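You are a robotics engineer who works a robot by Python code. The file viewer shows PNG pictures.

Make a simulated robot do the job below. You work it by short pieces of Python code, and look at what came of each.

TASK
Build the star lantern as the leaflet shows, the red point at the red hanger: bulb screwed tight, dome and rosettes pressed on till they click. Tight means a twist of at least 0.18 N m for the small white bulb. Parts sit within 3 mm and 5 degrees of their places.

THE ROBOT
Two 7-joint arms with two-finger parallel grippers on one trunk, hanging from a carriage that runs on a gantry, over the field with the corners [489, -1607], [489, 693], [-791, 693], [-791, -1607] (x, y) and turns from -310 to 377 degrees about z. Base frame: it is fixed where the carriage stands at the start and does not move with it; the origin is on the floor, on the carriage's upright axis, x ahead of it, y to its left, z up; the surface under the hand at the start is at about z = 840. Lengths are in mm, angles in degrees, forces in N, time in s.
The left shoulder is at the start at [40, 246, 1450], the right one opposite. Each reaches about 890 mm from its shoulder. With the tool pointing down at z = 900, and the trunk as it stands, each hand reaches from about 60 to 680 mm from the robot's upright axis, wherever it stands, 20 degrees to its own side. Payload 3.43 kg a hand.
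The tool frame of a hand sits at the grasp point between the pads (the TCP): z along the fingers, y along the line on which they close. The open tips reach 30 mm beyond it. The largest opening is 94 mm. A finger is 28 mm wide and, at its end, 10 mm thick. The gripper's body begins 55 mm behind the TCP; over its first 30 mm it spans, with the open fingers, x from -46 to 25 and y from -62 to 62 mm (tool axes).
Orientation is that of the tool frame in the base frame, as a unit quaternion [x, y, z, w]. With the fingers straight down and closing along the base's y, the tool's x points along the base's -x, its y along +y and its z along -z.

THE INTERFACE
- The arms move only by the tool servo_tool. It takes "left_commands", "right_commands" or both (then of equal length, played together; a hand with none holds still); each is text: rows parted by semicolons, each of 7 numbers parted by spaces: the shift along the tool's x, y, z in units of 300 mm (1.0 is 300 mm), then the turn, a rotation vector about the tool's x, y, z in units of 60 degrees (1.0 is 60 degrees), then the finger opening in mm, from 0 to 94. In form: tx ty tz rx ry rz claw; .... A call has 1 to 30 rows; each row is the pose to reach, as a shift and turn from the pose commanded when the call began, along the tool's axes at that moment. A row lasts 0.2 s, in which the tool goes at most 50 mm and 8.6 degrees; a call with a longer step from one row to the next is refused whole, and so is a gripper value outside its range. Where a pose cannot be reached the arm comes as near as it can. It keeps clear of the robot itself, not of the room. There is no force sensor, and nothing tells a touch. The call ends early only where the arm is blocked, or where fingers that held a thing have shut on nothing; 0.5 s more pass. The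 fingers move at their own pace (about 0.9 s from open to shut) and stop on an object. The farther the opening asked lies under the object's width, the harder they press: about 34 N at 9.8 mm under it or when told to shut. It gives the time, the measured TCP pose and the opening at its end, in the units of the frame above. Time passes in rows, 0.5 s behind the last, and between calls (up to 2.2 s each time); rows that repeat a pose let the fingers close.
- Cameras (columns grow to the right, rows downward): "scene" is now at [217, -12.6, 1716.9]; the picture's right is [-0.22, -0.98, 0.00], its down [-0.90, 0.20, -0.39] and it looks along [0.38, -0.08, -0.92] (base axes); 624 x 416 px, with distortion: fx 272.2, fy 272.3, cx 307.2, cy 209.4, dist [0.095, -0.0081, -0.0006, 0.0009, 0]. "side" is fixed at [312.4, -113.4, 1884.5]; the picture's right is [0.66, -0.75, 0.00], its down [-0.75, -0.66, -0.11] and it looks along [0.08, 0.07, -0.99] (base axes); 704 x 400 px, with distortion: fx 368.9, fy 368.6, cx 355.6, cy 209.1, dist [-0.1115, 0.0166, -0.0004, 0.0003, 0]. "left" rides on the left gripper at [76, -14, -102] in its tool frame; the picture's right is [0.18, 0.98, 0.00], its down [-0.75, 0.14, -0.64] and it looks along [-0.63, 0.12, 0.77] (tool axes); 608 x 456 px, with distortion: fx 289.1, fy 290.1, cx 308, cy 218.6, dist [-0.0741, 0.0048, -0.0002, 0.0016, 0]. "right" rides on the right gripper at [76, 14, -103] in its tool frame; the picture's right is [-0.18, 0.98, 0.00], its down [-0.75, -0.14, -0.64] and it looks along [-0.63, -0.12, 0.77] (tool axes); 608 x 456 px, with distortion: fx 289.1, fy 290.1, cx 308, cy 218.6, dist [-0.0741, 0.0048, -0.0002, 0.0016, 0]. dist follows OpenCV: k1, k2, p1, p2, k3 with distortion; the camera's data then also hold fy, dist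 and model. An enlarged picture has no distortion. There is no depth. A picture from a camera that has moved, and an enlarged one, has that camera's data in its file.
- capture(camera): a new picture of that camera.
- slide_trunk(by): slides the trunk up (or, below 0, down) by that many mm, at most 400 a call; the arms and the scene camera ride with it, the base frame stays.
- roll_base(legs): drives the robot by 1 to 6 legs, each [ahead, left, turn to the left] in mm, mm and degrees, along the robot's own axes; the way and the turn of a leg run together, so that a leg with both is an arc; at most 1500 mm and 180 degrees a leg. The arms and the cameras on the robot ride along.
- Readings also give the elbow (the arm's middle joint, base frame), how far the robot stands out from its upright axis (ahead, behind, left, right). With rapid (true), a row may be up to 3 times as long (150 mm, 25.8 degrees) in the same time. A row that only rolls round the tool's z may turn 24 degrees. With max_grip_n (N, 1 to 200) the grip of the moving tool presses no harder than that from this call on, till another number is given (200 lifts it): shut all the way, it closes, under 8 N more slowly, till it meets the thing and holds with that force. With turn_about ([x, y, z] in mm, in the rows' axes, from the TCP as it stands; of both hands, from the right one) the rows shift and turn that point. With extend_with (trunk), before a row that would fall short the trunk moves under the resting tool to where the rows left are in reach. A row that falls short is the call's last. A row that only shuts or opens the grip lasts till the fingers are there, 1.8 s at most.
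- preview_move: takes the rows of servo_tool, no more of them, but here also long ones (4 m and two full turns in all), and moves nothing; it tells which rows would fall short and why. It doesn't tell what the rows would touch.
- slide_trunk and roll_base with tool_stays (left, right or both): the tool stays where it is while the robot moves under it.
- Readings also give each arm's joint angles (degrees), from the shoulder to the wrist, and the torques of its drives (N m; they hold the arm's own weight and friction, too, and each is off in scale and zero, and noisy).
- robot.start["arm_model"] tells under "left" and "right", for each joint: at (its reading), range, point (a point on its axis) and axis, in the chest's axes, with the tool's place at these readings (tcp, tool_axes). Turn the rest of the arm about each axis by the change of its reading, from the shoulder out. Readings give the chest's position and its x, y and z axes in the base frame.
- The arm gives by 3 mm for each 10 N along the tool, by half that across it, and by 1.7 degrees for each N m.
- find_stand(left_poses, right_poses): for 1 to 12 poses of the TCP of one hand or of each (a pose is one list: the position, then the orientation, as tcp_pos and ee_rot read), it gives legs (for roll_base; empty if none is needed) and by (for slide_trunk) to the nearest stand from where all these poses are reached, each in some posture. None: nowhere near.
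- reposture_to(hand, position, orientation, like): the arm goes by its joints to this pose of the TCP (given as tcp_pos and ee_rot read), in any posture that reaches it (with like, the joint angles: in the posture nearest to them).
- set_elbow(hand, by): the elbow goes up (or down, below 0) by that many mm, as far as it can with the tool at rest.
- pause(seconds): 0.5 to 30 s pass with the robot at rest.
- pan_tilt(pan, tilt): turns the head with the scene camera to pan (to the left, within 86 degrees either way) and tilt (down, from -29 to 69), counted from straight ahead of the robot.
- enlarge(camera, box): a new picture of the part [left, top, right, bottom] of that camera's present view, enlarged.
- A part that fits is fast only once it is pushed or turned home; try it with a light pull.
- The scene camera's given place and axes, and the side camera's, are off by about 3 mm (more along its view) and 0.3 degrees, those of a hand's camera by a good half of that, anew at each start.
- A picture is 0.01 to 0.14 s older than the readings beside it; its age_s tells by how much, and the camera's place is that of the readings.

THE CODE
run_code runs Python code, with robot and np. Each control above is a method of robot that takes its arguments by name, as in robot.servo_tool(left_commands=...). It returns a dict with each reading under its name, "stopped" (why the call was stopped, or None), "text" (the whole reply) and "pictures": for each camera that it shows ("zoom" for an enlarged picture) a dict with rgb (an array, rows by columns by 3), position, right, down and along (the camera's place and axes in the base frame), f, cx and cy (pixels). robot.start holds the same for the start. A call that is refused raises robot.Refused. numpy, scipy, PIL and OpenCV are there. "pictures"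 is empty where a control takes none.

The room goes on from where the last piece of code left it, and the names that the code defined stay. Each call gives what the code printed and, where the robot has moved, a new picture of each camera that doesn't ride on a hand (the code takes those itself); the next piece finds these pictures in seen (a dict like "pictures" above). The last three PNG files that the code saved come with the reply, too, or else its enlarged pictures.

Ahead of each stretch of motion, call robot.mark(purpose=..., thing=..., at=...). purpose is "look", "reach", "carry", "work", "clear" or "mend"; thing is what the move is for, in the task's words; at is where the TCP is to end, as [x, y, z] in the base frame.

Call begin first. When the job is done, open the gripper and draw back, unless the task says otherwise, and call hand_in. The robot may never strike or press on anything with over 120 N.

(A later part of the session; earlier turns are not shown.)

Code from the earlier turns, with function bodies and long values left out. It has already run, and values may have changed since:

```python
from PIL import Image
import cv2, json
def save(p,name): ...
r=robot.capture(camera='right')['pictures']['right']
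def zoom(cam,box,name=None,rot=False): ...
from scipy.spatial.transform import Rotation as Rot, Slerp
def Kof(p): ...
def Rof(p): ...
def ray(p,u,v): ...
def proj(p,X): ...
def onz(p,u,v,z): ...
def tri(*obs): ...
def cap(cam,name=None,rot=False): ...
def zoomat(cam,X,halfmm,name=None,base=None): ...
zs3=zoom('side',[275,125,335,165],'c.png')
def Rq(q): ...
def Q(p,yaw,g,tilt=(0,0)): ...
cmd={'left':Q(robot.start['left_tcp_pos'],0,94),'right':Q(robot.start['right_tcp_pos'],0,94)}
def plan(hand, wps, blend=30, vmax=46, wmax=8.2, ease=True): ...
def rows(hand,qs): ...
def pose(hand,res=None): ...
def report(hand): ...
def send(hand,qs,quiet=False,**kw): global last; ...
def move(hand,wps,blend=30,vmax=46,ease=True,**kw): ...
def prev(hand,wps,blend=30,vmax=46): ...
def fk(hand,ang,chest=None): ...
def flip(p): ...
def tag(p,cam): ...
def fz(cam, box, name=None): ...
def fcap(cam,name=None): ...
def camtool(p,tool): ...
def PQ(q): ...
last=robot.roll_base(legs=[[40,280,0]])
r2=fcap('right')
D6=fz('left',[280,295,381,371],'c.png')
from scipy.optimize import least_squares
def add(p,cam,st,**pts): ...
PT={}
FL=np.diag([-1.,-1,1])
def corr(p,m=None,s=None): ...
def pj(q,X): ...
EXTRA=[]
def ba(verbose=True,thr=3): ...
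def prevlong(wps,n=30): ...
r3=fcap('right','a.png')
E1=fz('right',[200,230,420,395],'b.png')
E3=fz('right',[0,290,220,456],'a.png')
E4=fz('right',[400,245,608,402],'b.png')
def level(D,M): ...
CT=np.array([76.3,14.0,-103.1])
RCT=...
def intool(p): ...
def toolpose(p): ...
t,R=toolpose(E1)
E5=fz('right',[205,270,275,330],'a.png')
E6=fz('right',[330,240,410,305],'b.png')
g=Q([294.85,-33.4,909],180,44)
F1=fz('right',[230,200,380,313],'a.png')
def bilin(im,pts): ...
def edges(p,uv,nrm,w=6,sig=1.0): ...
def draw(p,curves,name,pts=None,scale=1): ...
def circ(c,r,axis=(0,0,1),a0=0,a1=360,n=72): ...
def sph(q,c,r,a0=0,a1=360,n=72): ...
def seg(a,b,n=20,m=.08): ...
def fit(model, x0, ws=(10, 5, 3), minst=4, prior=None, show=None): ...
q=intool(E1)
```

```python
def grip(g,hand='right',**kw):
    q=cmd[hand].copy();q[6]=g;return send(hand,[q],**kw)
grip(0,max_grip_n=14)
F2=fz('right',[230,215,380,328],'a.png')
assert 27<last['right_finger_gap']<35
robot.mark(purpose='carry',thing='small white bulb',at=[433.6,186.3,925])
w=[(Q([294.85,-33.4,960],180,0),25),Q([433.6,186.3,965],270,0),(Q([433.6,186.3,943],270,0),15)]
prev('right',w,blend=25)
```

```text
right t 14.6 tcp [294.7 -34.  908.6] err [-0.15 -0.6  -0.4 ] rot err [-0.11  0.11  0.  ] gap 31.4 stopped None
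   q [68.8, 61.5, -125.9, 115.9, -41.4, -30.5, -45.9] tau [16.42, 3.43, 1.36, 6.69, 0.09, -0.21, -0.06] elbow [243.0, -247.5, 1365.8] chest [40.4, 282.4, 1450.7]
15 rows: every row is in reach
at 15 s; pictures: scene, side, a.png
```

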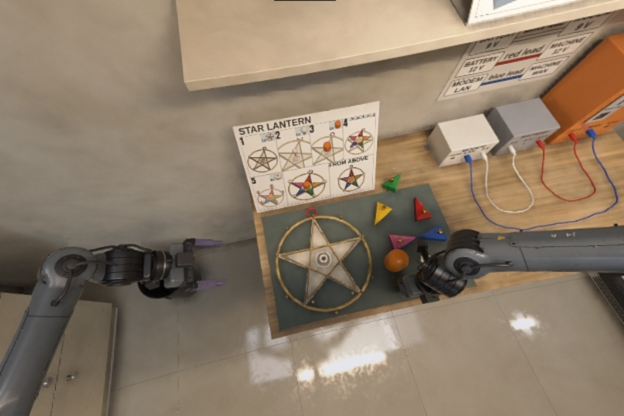

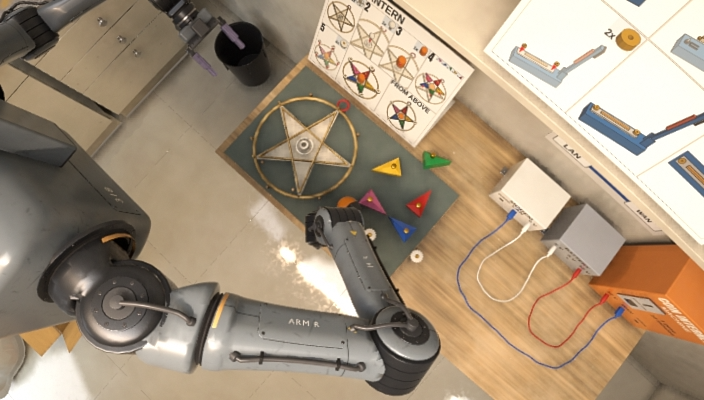

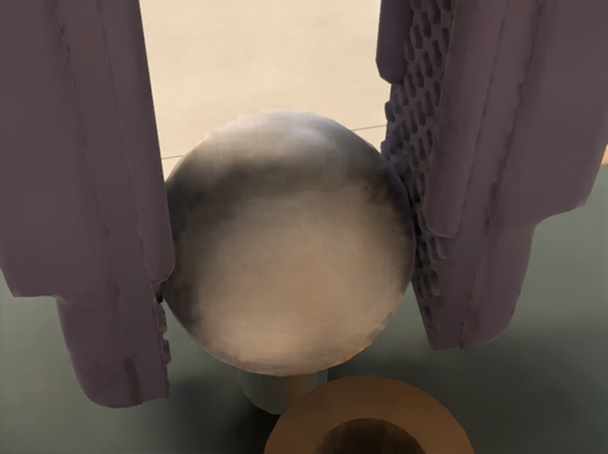

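```python
move('right',w,blend=25)
r4=fcap('right','a.png'); print(camtool(r4,pose('right')),r4['position'])
G1=fz('right',[225,235,385,355],'b.png')
G2=fz('left',[281,272,383,349],'c.png')
print(last['text'])
```

```text
right t 18.0 tcp [433.  186.2 943.3] err [-0.6 -0.1  0.3] rot err [-0.08 -0.08  0.16] gap 31.4 stopped None
   q [78.8, 18.7, -121.4, 95.5, -56.0, -13.8, -104.5] tau [28.05, 0.35, 3.23, 4.07, 0.21, -0.18, -0.02] elbow [399.3, -48.3, 1373.0] chest [39.5, 281.2, 1451.4]
(array([  75.81,   14.56, -102.09]), array([ 33.18, -27.68, -75.99])) [ 447.2  262.2 1045.3]
time_s: 18.0
left_tcp_pos: [460.9, 486.0, 993.8]
left_ee_rot: [0.639, 0.642, -0.299, 0.298]
left_finger_gap: 93.9
left_joint angles: [16.2, 40.2, -22.7, 85.5, -77.8, 2.4, 8.1]
left_joint torques: [12.65, 8.88, 6.98, 5.86, 0.35, 0.78, -0.11]
left_elbow: [182.9, 740.0, 1202.5]
right_tcp_pos: [433.0, 186.2, 943.3]
right_ee_rot: [0.706, 0.708, 0.0, 0.001]
right_finger_gap: 31.4
right_joint angles: [78.8, 18.7, -121.4, 95.5, -56.0, -13.8, -104.5]
right_joint torques: [28.05, 0.35, 3.23, 4.07, 0.21, -0.18, -0.02]
right_elbow: [399.3, -48.3, 1373.0]
right joints allow a turn about the tool's z of: [290.0, -80.0]
trunk travel left (down, up): [-763.0, 18.0]
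robot x, y, heading: [39.2, 280.7, 0.3]
stands out: [483.0, 94.0, 535.0, 407.0]
chest position: [39.5, 281.2, 1451.4]
chest axes: [[1.0, 0.0016, 0.0001], [-0.0016, 1.0, -0.0001], [-0.0001, 0.0001, 1.0]]
head pan, tilt: [-12.4, 66.8]
at 18 s; pictures: scene, side, a.png, b.png, c.png
```

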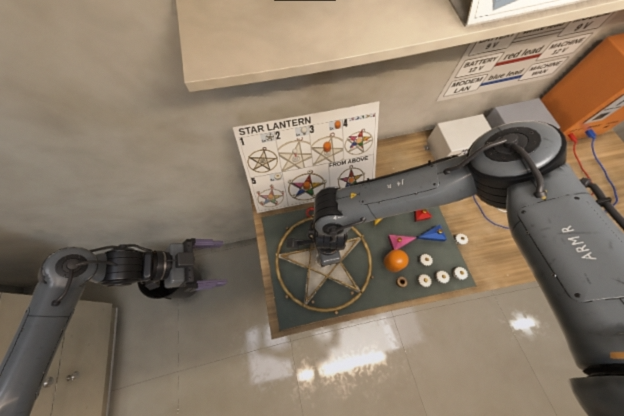

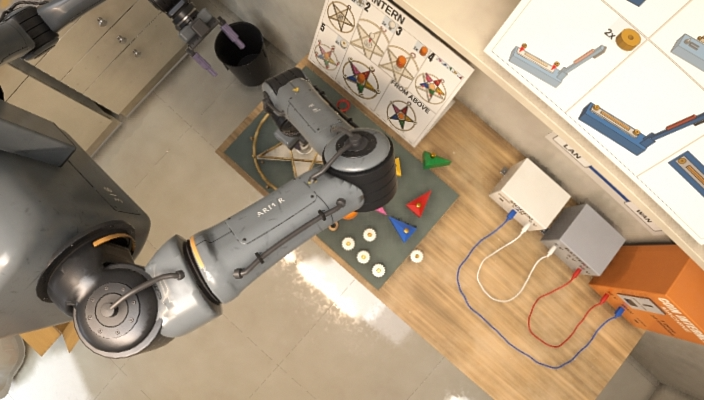

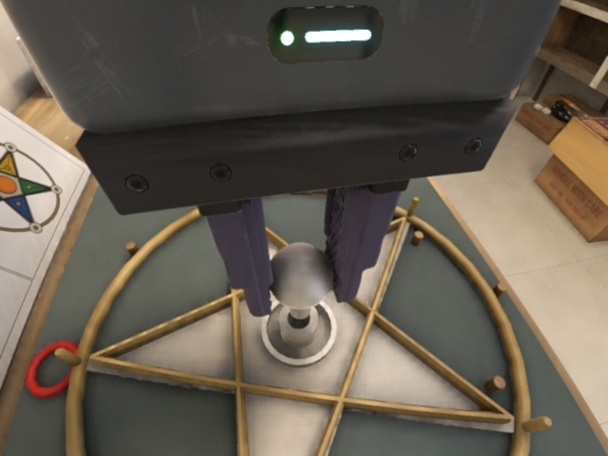

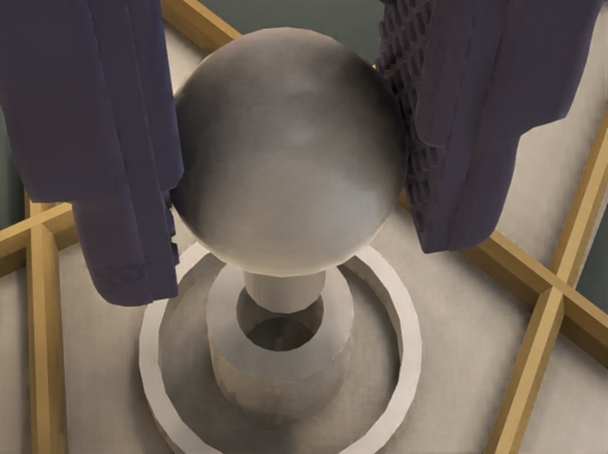

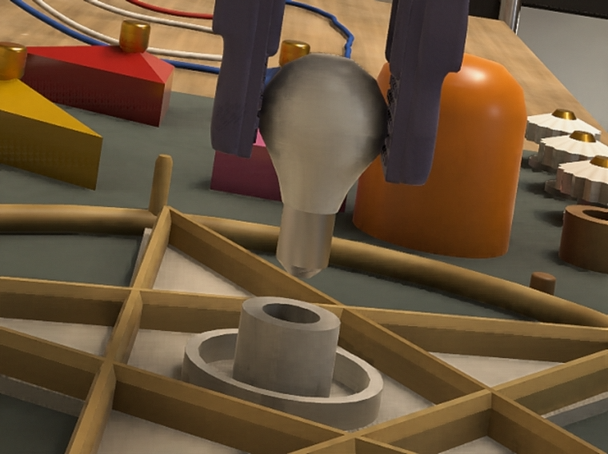

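```python
G3=fz('right',[20,230,240,395],'a.png')
G4=fz('right',[370,185,530,305],'b.png')
G5=fz('right',[440,350,570,448],'c.png')
print(G2['position'],D6['position'])
```

```text
[ 444.8  613.4 1002.6] [ 444.8  612.4 1001.4]
at 18 s; pictures: a.png, b.png, c.png
```

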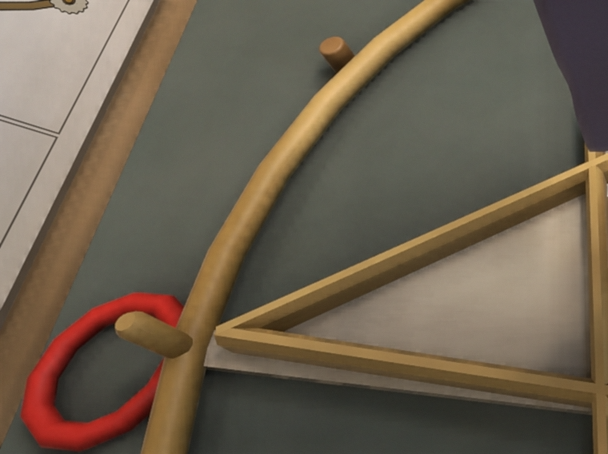

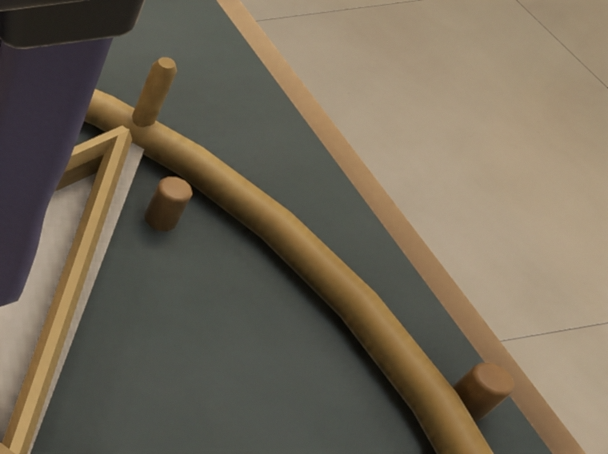

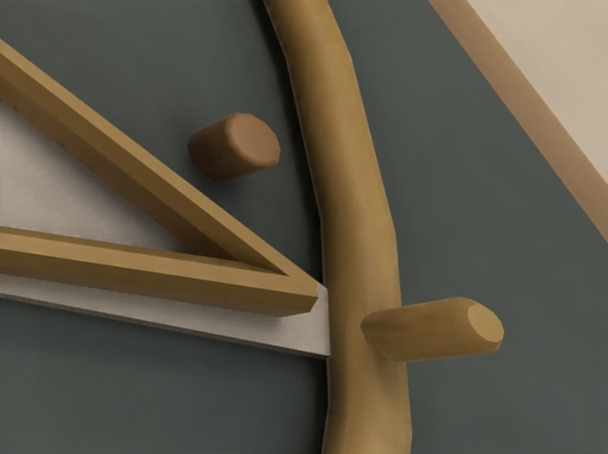

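```python
def nc(p,u,v): return np.array([u-p['cx'],v-p['cy']])/p['f']*1000
print(nc(D6,172,24)-nc(G2,163,157),nc(D6,298,180)-nc(G2,291,313),nc(D6,552,144)-nc(G2,544,276))
def asl2(p):
    for k in('position','right','down','along'): p[k]=D6[k]
    p.pop('_R',None);p['st']='l2';p['cam']='left';return p
asl2(G2)
add(G3,'right','r4',pinR=(125,322),peg1=(332,46),XRY=(595,161),XRP=(600,387))
add(G4,'right','r4',pinG=(167,63),peg3=(175,188),peg6=(494,376))
add(G5,'right','r4',pinB=(485,324),peg4=(252,140))
add(G1,'right','r4',socket=(280,312),XRY=(39,217),XGB=(559,282))
add(G2,'left','l2',socket=(291,313),pinY=(163,157),peg2=(544,276),yelTip=(102,138),yelTipBot=(96,190),redBbot=(158,127),XRY=(134,290),XGB=(491,391),XBP=(350,434))
add(zs3,'side','d0',XRP=(368,37),XRY=(521,170),XYG=(437,357),XGB=(229,339),XBP=(186,139))
add(D6,'left','l2',XRY=(143,157),XRP=(115,229),XYG=(349,175),XGB=(499,259),XBP=(358,302))
ba()
for k in ['socket','seat','pinR','pinY','pinG','pinB','pinP','XRY','XYG','XGB','XBP','XRP','corner']: print(k,PT[k])
t,R=toolpose(G1);print('tool by picture',t,(R*Rq(cmd['right']).inv()).as_rotvec(degrees=True))
qa,qb,qc=corr(G1),corr(G2),corr(D6)
def m(x):
    c=[x[0],x[1],x[2]];s=[x[0],x[1],x[5]]
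    return [(qa,circ(c,x[3],a0=0,a1=180)),(qa,circ(c,x[4],a0=-20,a1=190)),(qb,circ(c,x[3])),(qb,circ(c,x[4],a0=160,a1=380)),(qa,circ(s,x[6],a0=-40,a1=220)),(qa,circ(s,x[7],a0=-40,a1=200)),(qb,circ(s,x[6],a0=-40,a1=40)),(qb,circ(s,x[6],a0=140,a1=220)),(qb,circ(s,x[7],a0=0,a1=180))]
SK=fit(m,[*PT['socket'],7.7,13,863,24,27],ws=(5,3,2),show=['a.png','b.png'])
```

```text
[0.74 0.09] [-0.55 -0.03] [-0.14  0.6 ]
outlier r0 yelK [0.26 3.32]
outlier r0 redA [3.64 0.46]
outlier l2 pinkB [-1.63  3.21]
outlier s1 pinG [-3.16  0.8 ]
rms 0.7068976128841103
left [ 1.26 -1.86  0.94 -0.05 -0.11  0.01]
right [ 0.03  0.78 -1.32  0.07  0.02 -0.06]
scene [-4.62  1.36  1.83 -0.14 -0.09  0.14]
side [ 0.65 -0.15 -0.6  -0.03  0.05 -0.06]
d0 [ 0.01 -0.01  0.01 -0.   -0.    0.  ]
l0 [-0.27  0.13 -0.13  0.01  0.01 -0.03]
l1 [ 0.22 -0.67 -0.6  -0.04 -0.01 -0.07]
l2 [-0.06  0.32  0.36  0.    0.03  0.06]
r0 [ 0.52  0.64 -0.16 -0.01 -0.01 -0.07]
r2 [-0.13 -0.67  1.01 -0.02  0.02  0.01]
r3 [ 0.07 -0.41 -0.78 -0.   -0.02  0.06]
r4 [-0.37  0.34  0.44 -0.   -0.03  0.02]
s0 [-0.04  0.04  0.01 -0.    0.01 -0.01]
s1 [-0.05  0.01  0.05 -0.    0.01  0.01]
s2 [ 0.08  0.04 -0.09  0.01 -0.01 -0.  ]
socket [433.92 186.24 874.83]
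seat [433.85 185.74 862.28]
pinR [581.21 185.66 878.23]
pinY [479.33  45.54 878.28]
pinG [314.87  99.37 878.22]
pinB [315.16 272.49 878.25]
pinP [479.06 325.65 878.33]
XRY [475.31 155.   864.49]
XYG [418.36 136.51 864.27]
XGB [382.08 185.34 864.27]
XBP [418.19 234.92 864.9 ]
XRP [475.75 215.71 864.36]
corner [ 620.83 -239.81  850.89]
tool by picture [433.4  185.97 942.76] [-0.13 -0.18  0.18]
   fit [434.07 185.93 874.94   7.35  12.45 862.28  25.14  26.44] median px 0.34 n 544
at 18 s; pictures: a.png, b.png
```

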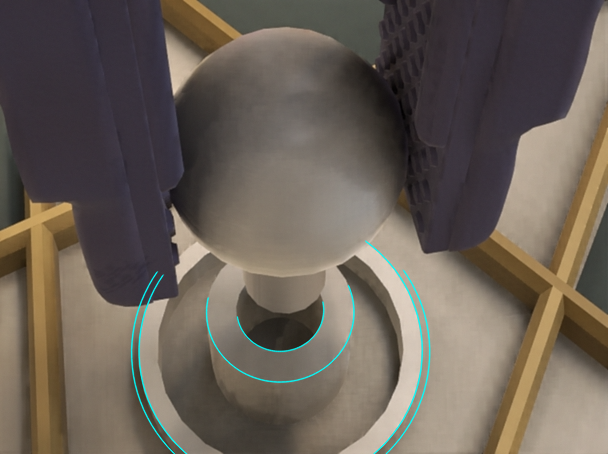

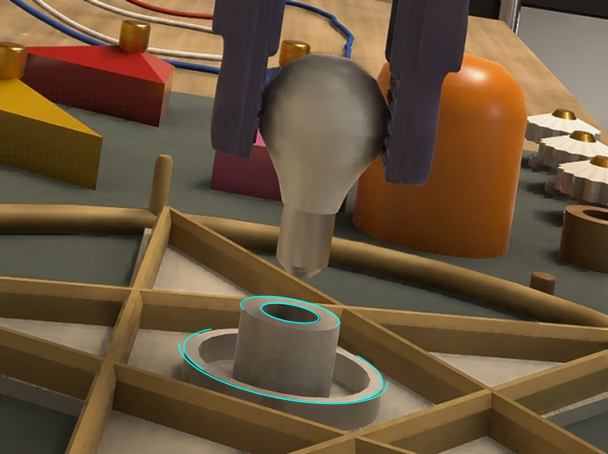

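```python
SK=fit(m,[434.07,185.93,874.94,7.35,12.45,862.3,21.7,25.1],ws=(5,3,2))
def cyl(q,a,b,r,n=16):
    a=np.array(a,float);b=np.array(b,float);ax=(b-a)/np.linalg.norm(b-a);d=q['position']-a;d=d-ax*(d@ax);L=np.linalg.norm(d);d/=L;e=np.cross(ax,d)
    return [seg(a+o,b+o,n) for o in (r*(d*r/L+s*e*np.sqrt(1-r*r/L/L)) for s in(1,-1))]
c0=tri((qa,293,151),(qb,324,119));print(c0)
def mb(x):
    c=x[:3];b=x[4:7];ax=(c-b)/np.linalg.norm(c-b)
    return [(qa,sph(qa,c,x[3],35,150)),(qa,sph(qa,c,x[3],215,330)),(qb,sph(qb,c,x[3],0,360))][:2]+[(qa,circ(b,x[7],ax,10,170))]+[(qa,s) for s in cyl(qa,b,b+ax*3,x[7],5)]+[(qb,s) for s in cyl(qb,b,b+ax*14,x[7])]+[(qb,circ(b,x[7],ax,10,170,20))]+[(qb,(lambda C:C[C[:,2]>c0[0][2]-0] if False else C)(sph(qb,c,x[3],SA,SA+180,40)))]
SA=0 if sph(qb,c0[0],16,90,91,2)[0,2]>c0[0][2] else 180
BU=fit(mb,[*c0[0],16.4,c0[0][0],c0[0][1],c0[0][2]-38,6.9],ws=(8,4,2),show=['a.png','b.png'])
print('centre in tool',R.inv().apply(BU[:3]-t),'stem end in tool',R.inv().apply(BU[4:7]-t))
```

```text
fit [434.03 185.87 874.89   7.38  12.47 861.89  21.78  25.15] median px 0.48 n 597
(array([432.31, 186.63, 924.83]), array([0.18, 0.18]))
   fit [433.11 186.13 924.57  16.38 433.08 184.91 885.62   6.64] median px 0.4 n 291
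centre in tool [ 0.21 -0.35 18.19] stem end in tool [-0.93 -0.51 57.14]
at 18 s; pictures: a.png, b.png
```

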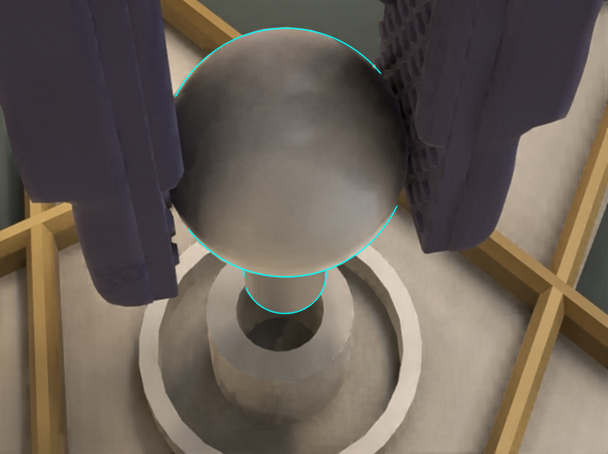

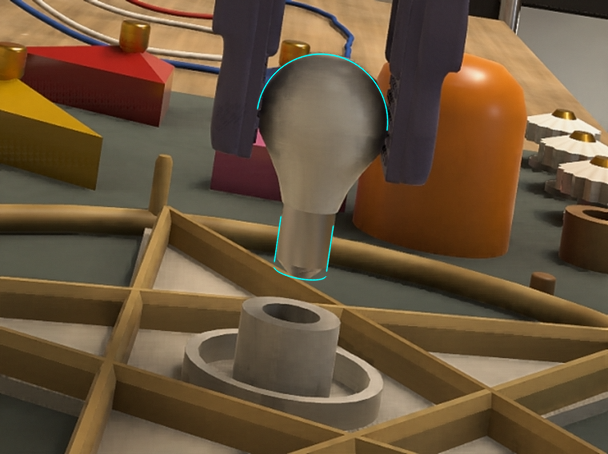

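```python
SX,SY=434.5,186.1
move('right',[(Q([SX,SY,937],270,0),4),(Q([SX,SY,928],270,0),3)],blend=2,ease=False)
def lz(box,name=None): return asl2(fz('left',box,name))
def bulbz(z0,name='a.png'):
    p=lz([281,272,383,349],name);q=corr(p)
    return fit(lambda x:[(q,sph(q,[x[0],185.9,x[1]],16.38,SA+25,SA+155,40))],[434,z0],ws=(14,6,3))
bulbz(910)
H1=fz('right',[225,235,385,355],'b.png')
```

```text
right t 19.2 tcp [435.4 186.6 930.6] err [0.9 0.5 2.6] rot err [ 0.08 -0.08  0.16] gap 31.4 stopped None
   q [77.3, 17.9, -122.0, 93.0, -54.7, -13.8, -105.9] tau [24.9, -0.11, 1.99, 2.19, 0.59, -0.42, -0.09] elbow [398.1, -41.9, 1364.3] chest [39.5, 281.1, 1451.6]
   fit [434.64 910.86] median px 0.71 n 40
at 19 s; pictures: scene, side, a.png, b.png
```

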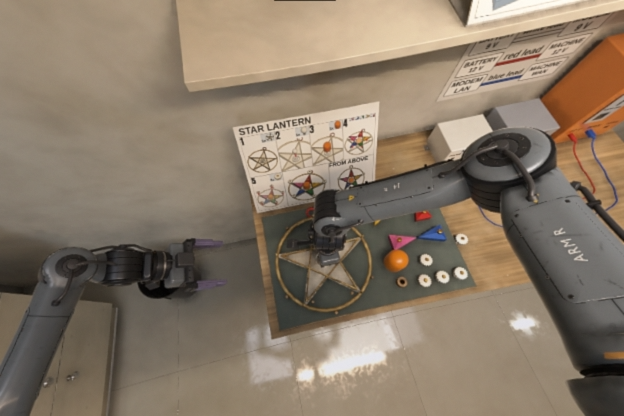

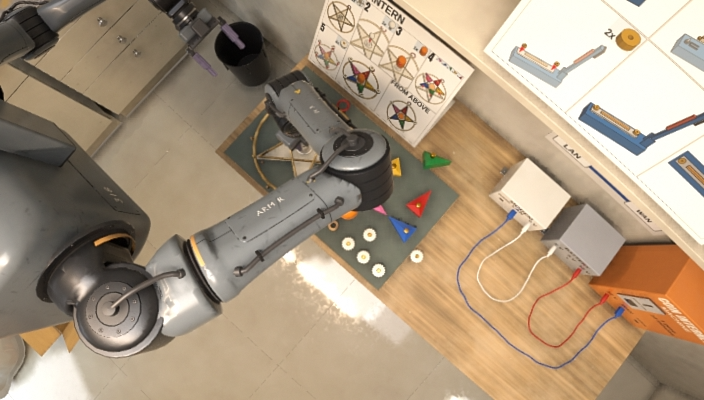

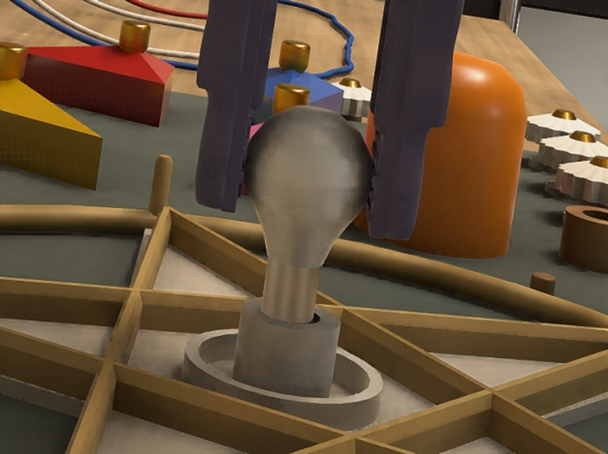

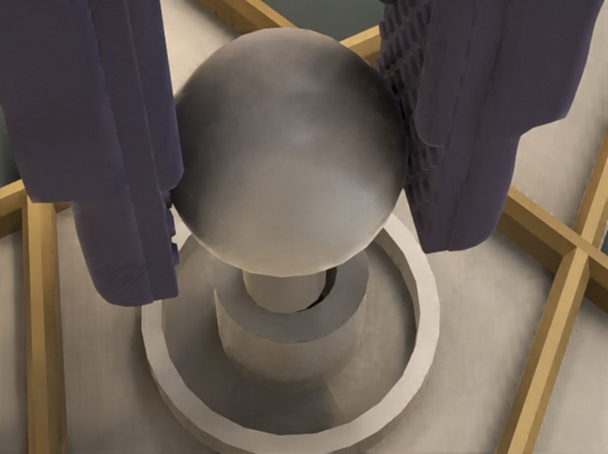

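```python
def sockintool(p,x0,show=None):
    q=intool(p)
    def m(x):
        c=x[:3];s=c+[0,0,13.0]
        return [(q,circ(c,12.47,a0=-100,a1=100)),(q,circ(s,21.78,a0=-120,a1=80)),(q,circ(s,25.15,a0=-120,a1=80))]
    return fit(m,x0,ws=(10,5,2),show=show)
sockintool(G1,[0,0.6,68])
sockintool(H1,[0,-1,54],['a.png'])
H2=fz('right',[250,275,351,351],'b.png')
```

```text
fit [ 0.1   0.49 67.71] median px 0.2 n 163
   fit [-0.27 -1.33 54.02] median px 0.23 n 203
at 19 s; pictures: a.png, b.png
```

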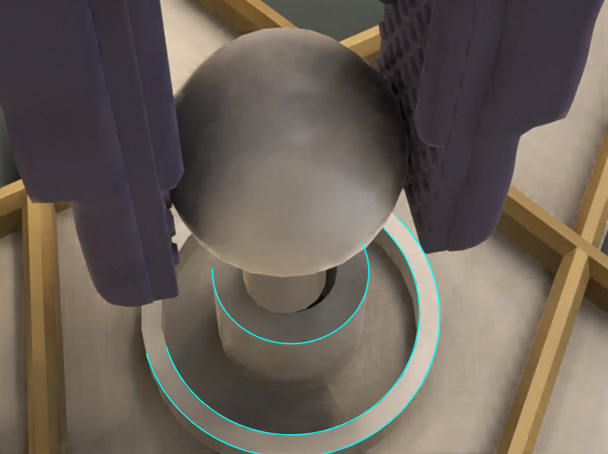

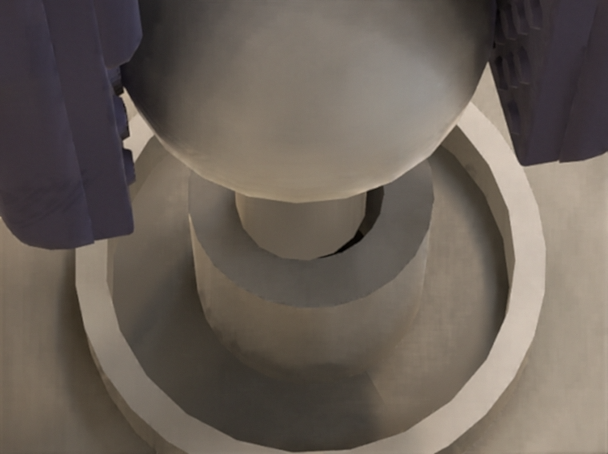

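```python
SX,SY=433.6,185.7
send('right',[Q([SX,SY,928],270,0)])
bulbz(910)
H1=fz('right',[225,235,385,355])
sockintool(H1,[0,-.4,53],['b.png'])
```

```text
right t 19.8 tcp [433.  185.2 927.2] err [-0.6 -0.5 -0.8] rot err [ 0.08 -0.24  0.16] gap 31.4 stopped None
   q [77.1, 18.1, -122.1, 93.1, -54.4, -14.1, -106.0] tau [28.59, 0.22, 3.11, 3.59, 0.14, -0.14, -0.1] elbow [398.2, -44.0, 1359.8] chest [39.5, 281.2, 1451.4]
   fit [433.29 908.94] median px 0.6 n 39
   fit [ 0.92  0.24 51.8 ] median px 0.21 n 197
at 20 s; pictures: scene, side, a.png, b.png
```

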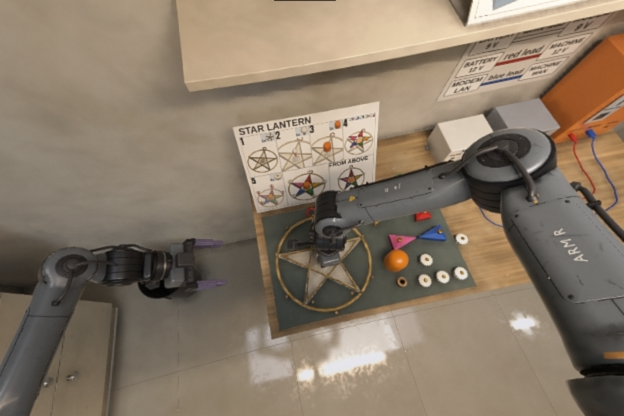

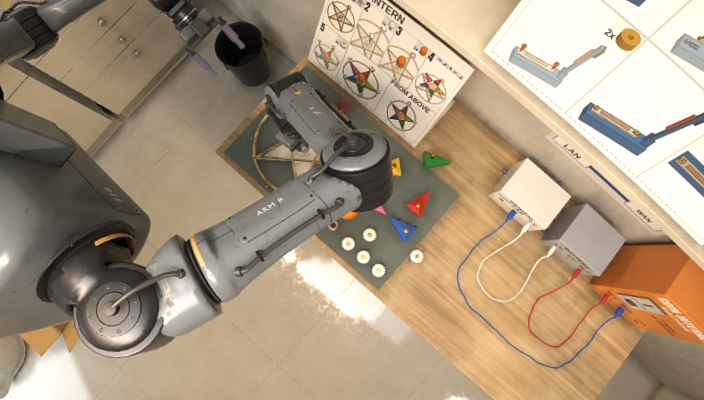

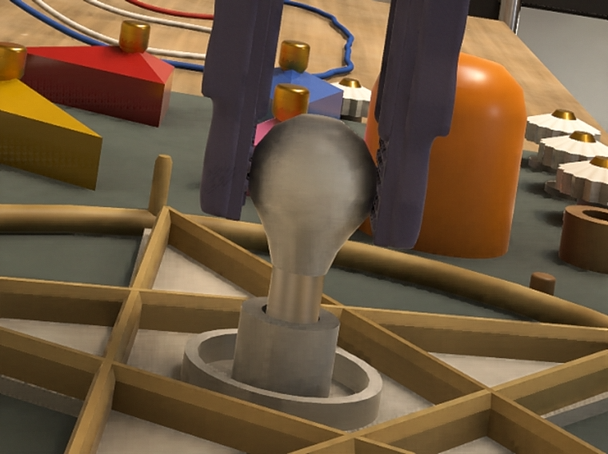

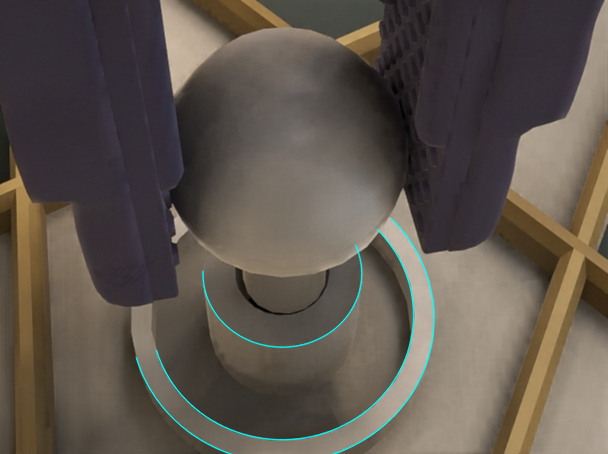

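```python
SX,SY=434.0,186.0
send('right',[Q([SX,SY,925.5],270,0),Q([SX,SY,923],270,0)])
bulbz(905)
H1=fz('right',[225,235,385,355])
sockintool(H1,[0,-.4,48],['b.png'])
```

```text
right t 20.5 tcp [433.9 186.8 924.2] err [-0.1  0.8  1.2] rot err [ 0.08 -0.08  0.16] gap 31.4 stopped None
   q [76.6, 17.7, -122.3, 92.2, -54.0, -14.1, -106.4] tau [28.76, 0.45, 3.06, 3.49, 0.0, -0.26, -0.02] elbow [397.6, -39.9, 1358.2] chest [39.5, 281.2, 1451.4]
   fit [433.69 904.11] median px 0.53 n 40
   fit [ 0.42 -0.23 47.21] median px 0.24 n 207
at 20 s; pictures: scene, side, a.png, b.png
```

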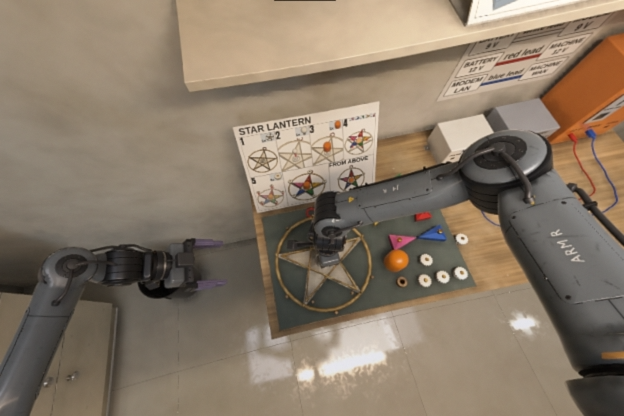

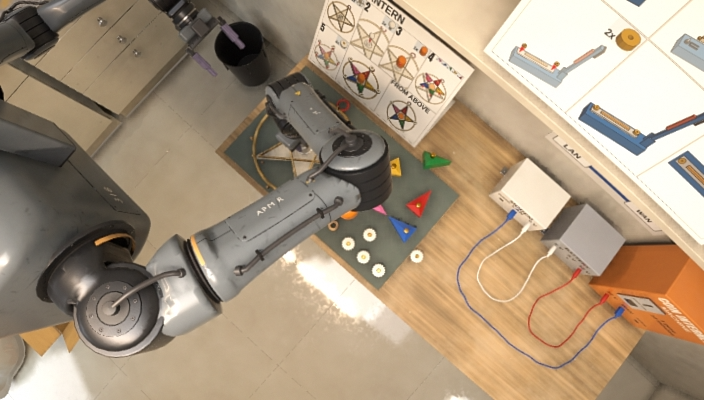

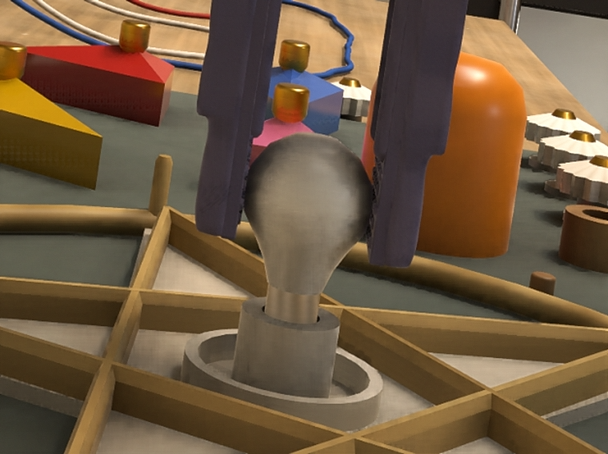

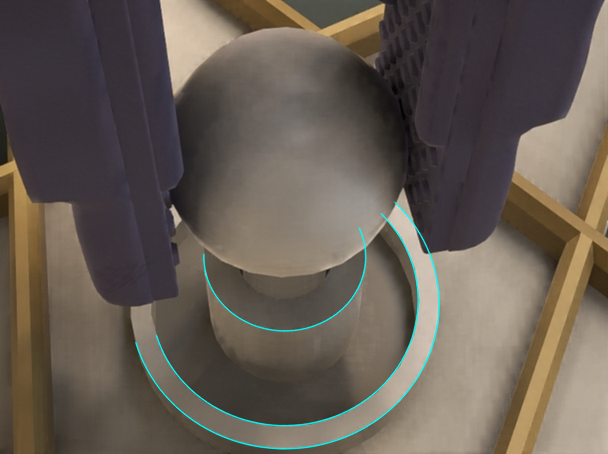

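```python
send('right',[Q([SX,SY,921],270,0),Q([SX,SY,919],270,0)])
bulbz(901)
H1=fz('right',[225,235,385,355])
sockintool(H1,[0,-.4,44],['b.png'])
```

```text
right t 21.4 tcp [434.1 186.8 923.9] err [0.1 0.8 4.9] rot err [0.   0.16 0.16] gap 31.0 stopped None
   q [76.5, 17.6, -122.2, 91.9, -54.0, -13.8, -106.6] tau [24.88, 0.44, 1.57, 2.07, 0.55, -0.65, -0.05] elbow [397.6, -39.9, 1358.2] chest [39.6, 281.1, 1451.5]
   fit [433.48 904.11] median px 0.67 n 40
   fit [ 0.34 -0.34 47.04] median px 0.24 n 208
at 21 s; pictures: scene, side, a.png, b.png
```

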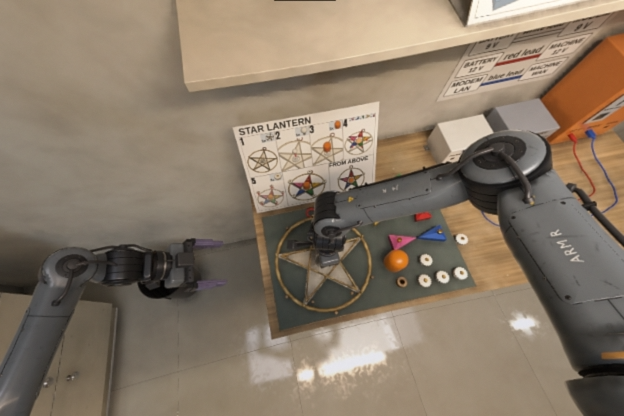

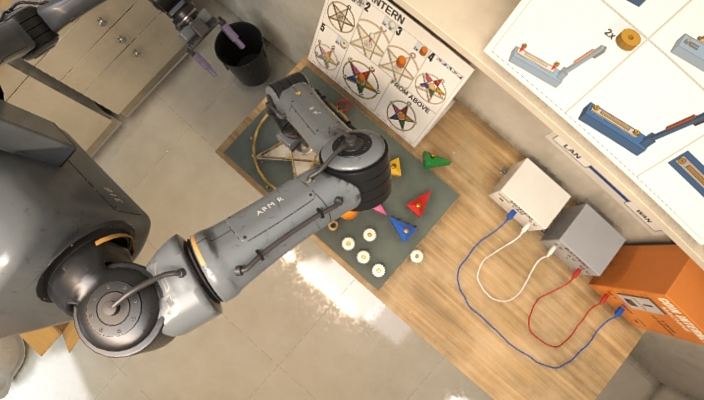

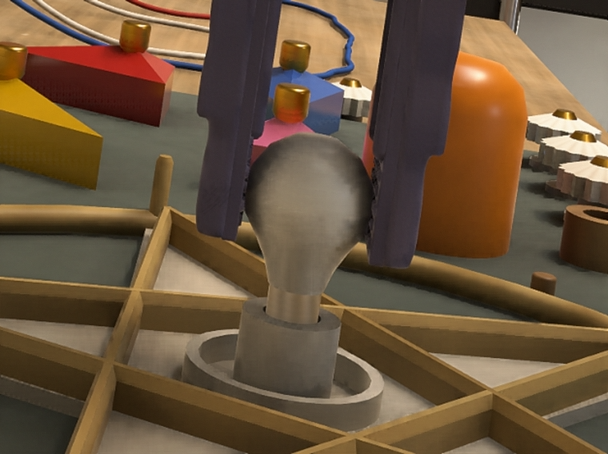

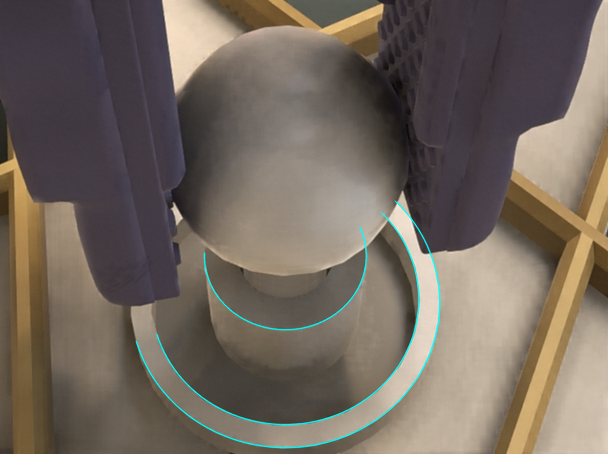

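```python
robot.mark(purpose='work',thing='small white bulb',at=[SX,SY,920])
def roll(to,step=22,g=None,**kw):
    c=cmd['right'];n=int(np.ceil(abs(to-c[3])/step));qs=[]
    for y in np.linspace(c[3],to,n+1)[1:]:
        q=c.copy();q[3]=y
        if g is not None:q[6]=g
        qs.append(q)
    return send('right',qs,**kw)
roll(90,18)
bulbz(903)
H1=fz('right',[225,235,385,355])
sockintool(H1,[0,-.4,46],['b.png'])
```

```text
right t 23.8 tcp [433.9 187.2 921. ] err [-0.1  1.2  2. ] rot err [0.   0.16 0.32] gap 30.8 stopped None
   q [53.3, 24.2, -87.4, 87.6, -74.2, -32.3, 57.8] tau [23.2, 0.97, 2.51, 5.37, 0.06, -0.42, -0.04] elbow [338.2, -74.9, 1257.3] chest [39.6, 281.3, 1451.1]
   fit [433.73 902.22] median px 0.6 n 39
   fit [ 0.33 -0.3  45.4 ] median px 0.23 n 209
at 24 s; pictures: scene, side, a.png, b.png
```

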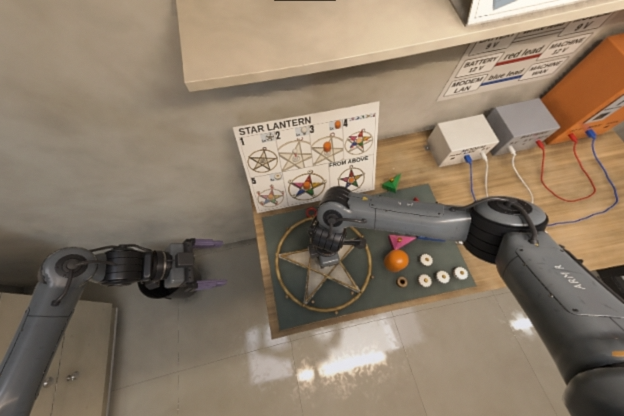

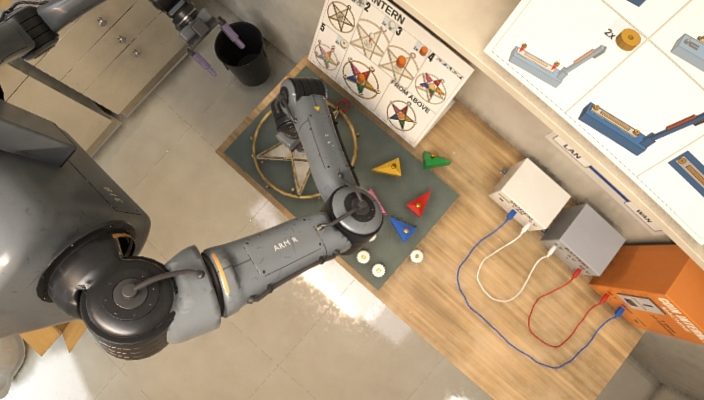

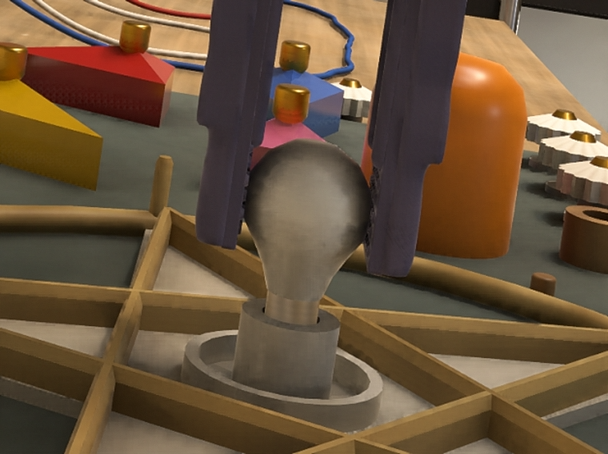

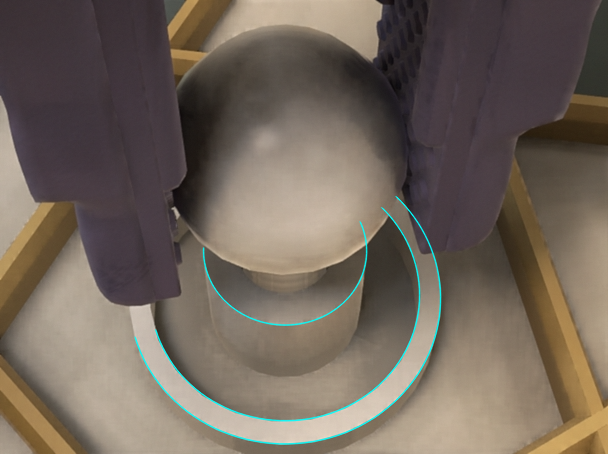

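```python
print([s for s in last['text'].split('\n') if 'allow' in s])
def proll(to,step=22):
    c=cmd['right'];n=int(np.ceil(abs(to-c[3])/step));qs=[]
    for y in np.linspace(c[3],to,n+1)[1:]:
        q=c.copy();q[3]=y;qs.append(q)
    t=robot.preview_move(right_commands=rows('right',qs))['text'];print(t);return 'every row' in t
if proll(-15,18):
    roll(-15,18)
    H1=fz('right',[225,235,385,355])
    sockintool(H1,[0,-.4,45],['b.png'])
```

```text
["right joints allow a turn about the tool's z of: [120.0, -260.0]"]
every row is in reach
right t 25.4 tcp [433.8 186.9 921.7] err [-0.2  0.9  2.7] rot err [ 0.1  -0.13  0.41] gap 30.8 stopped None
   q [49.4, 24.2, -81.6, 86.9, -76.7, -35.7, 160.3] tau [24.36, 1.21, 2.14, 6.68, 0.29, -0.5, -0.01] elbow [324.8, -75.5, 1241.7] chest [39.3, 281.8, 1450.5]
   fit [ 0.4  -0.29 44.45] median px 0.25 n 203
at 25 s; pictures: scene, side, b.png
```

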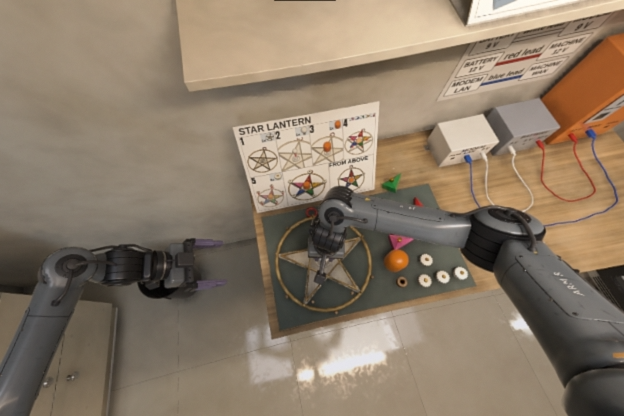

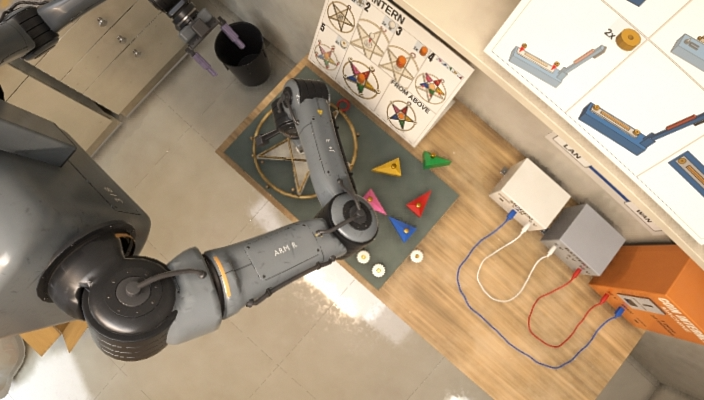

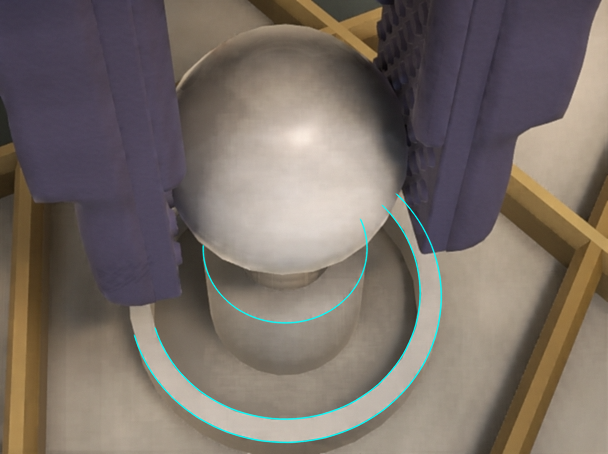

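```python
if proll(300,22):
    grip(44)
    roll(300,23)
    H1=fz('right',[225,235,385,355],'a.png')
    sockintool(H1,[0,-.4,44],['b.png'])
    bulbz(901,'c.png')
```

```text
every row is in reach
right t 26.3 tcp [434.2 185.8 919.2] err [ 0.2 -0.2  0.2] rot err [ 0.11 -0.01 -0.06] gap 43.7 stopped None
   q [49.2, 24.2, -81.6, 86.7, -76.4, -35.8, 160.4] tau [25.1, 0.37, 2.97, 8.0, 0.14, -0.17, -0.07] elbow [328.0, -75.0, 1242.1] chest [39.2, 281.8, 1450.4]
right t 29.6 tcp [434.9 186.4 918.6] err [ 0.9  0.4 -0.4] rot err [-0.11 -0.2   0.16] gap 43.7 stopped None
   q [78.5, 15.6, -126.4, 91.8, -50.8, -12.3, -134.6] tau [28.63, 0.3, 2.71, 2.97, 0.18, -0.13, -0.12] elbow [401.9, -30.9, 1368.0] chest [39.9, 282.3, 1450.8]
   fit [-0.02 -0.62 42.6 ] median px 0.24 n 207
   fit [433.88 902.1 ] median px 0.57 n 37
at 30 s; pictures: scene, side, a.png, b.png, c.png
```

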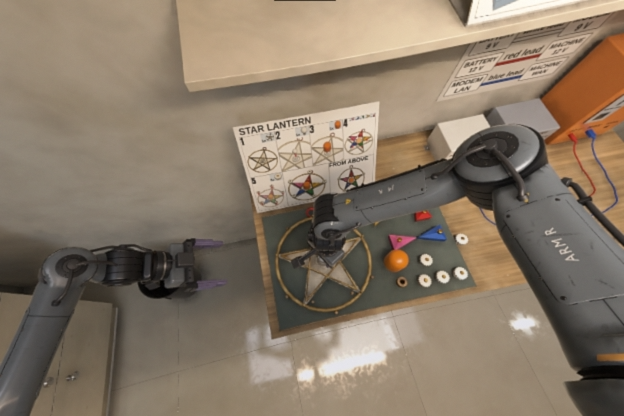

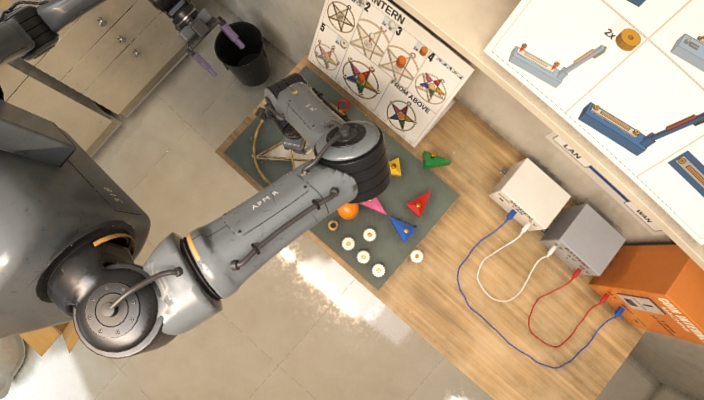

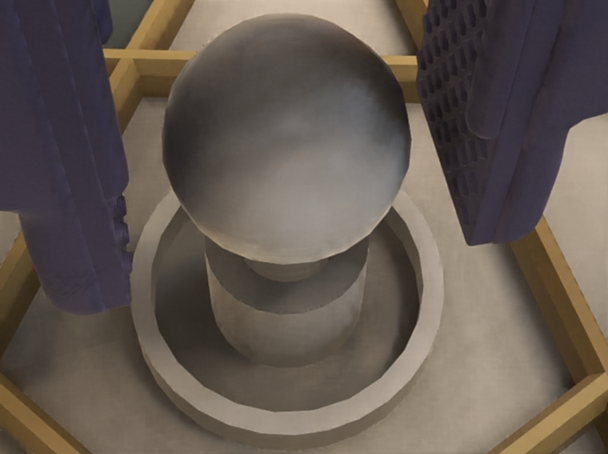

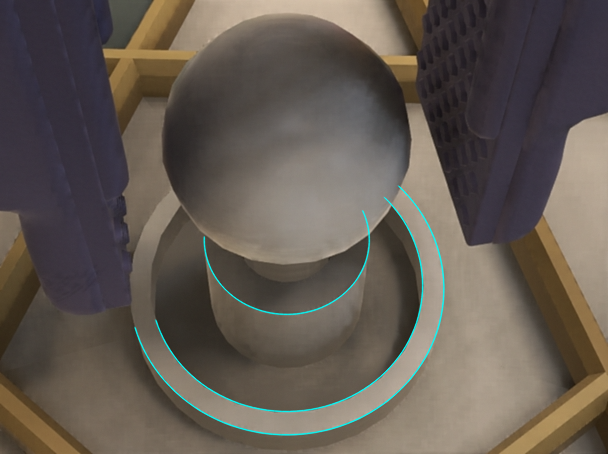

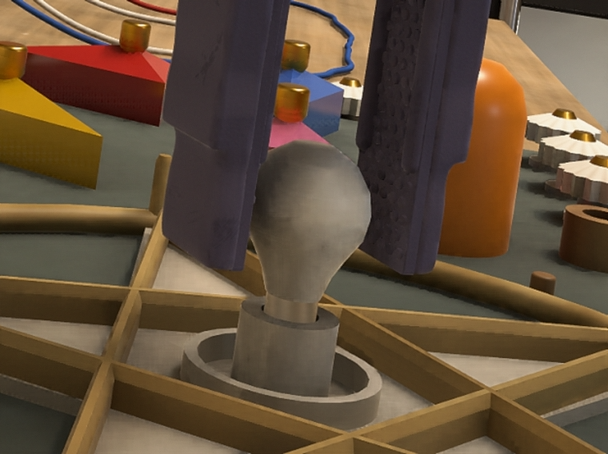

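```python
grip(0,max_grip_n=14)
def screw(to,step=18,pitch=3.2):
    c=cmd['right'].copy();n=int(np.ceil(abs(to-c[3])/step));qs=[]
    for y in np.linspace(c[3],to,n+1)[1:]:
        q=c.copy();q[3]=y;q[2]+=pitch*(y-c[3])/360;qs.append(q)
    try: return send('right',qs)
    except robot.Refused as e:
        print('refused',e); return roll(to,step)
zprev=sockintool(fz('right',[225,235,385,355]),[0,-.4,42.6])[2]
for to in (195,90,-15):
    screw(to)
    H1=fz('right',[225,235,385,355],'a.png')
    z=sockintool(H1,[0.3,-.3,zprev-.8])[2];dz=zprev-z;zprev=z
    tau=last['right_joint torques'][6];print('sank',dz,'tau7',tau)
    if abs(tau+.05)>.13 or dz<.55: break
```

```text
right t 30.9 tcp [435.  186.2 918.4] err [ 1.   0.2 -0.6] rot err [-0.16 -0.04  0.25] gap 31.7 stopped None
   q [78.6, 15.6, -126.5, 91.8, -50.7, -12.2, -134.7] tau [27.91, 0.18, 2.87, 3.68, 0.18, -0.24, -0.07] elbow [401.9, -30.9, 1368.0] chest [39.9, 282.3, 1450.7]
   fit [ 0.36 -0.23 42.26] median px 0.24 n 202
right t 32.6 tcp [435.6 185.7 917.2] err [ 1.6  -0.3  -0.87] rot err [-0.01  0.11 -0.18] gap 31.7 stopped None
   q [64.0, 22.5, -104.0, 88.8, -65.1, -23.4, -40.7] tau [26.88, 0.25, 3.45, 5.37, 0.21, -0.27, 0.01] elbow [368.7, -63.6, 1301.9] chest [39.9, 282.2, 1450.8]
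   fit [ 0.42 -0.23 41.37] median px 0.24 n 204
sank 0.8874907345296066 tau7 0.01
right t 34.8 tcp [435.3 185.  917.3] err [ 1.3  -1.    0.17] rot err [-0.   -0.    0.32] gap 31.7 stopped None
   q [53.4, 24.4, -88.0, 87.4, -73.2, -32.2, 57.3] tau [27.14, 0.52, 3.65, 7.86, 0.11, -0.13, -0.1] elbow [339.6, -75.3, 1261.2] chest [39.4, 281.1, 1450.7]
   fit [ 0.31 -0.27 40.79] median px 0.25 n 202
sank 0.5802833802105809 tau7 -0.1
right t 36.5 tcp [435.5 185.  916. ] err [ 1.5 -1.  -0.2] rot err [-0.13 -0.1  -0.06] gap 31.7 stopped None
   q [49.0, 24.0, -81.5, 85.9, -76.2, -36.0, 159.8] tau [25.35, 0.2, 3.38, 8.15, 0.29, -0.29, 0.0] elbow [325.8, -71.5, 1242.6] chest [39.3, 282.8, 1449.6]
   fit [ 0.28 -0.23 39.98] median px 0.24 n 199
sank 0.8146799666082316 tau7 0.0
at 36 s; pictures: scene, side, a.png
```

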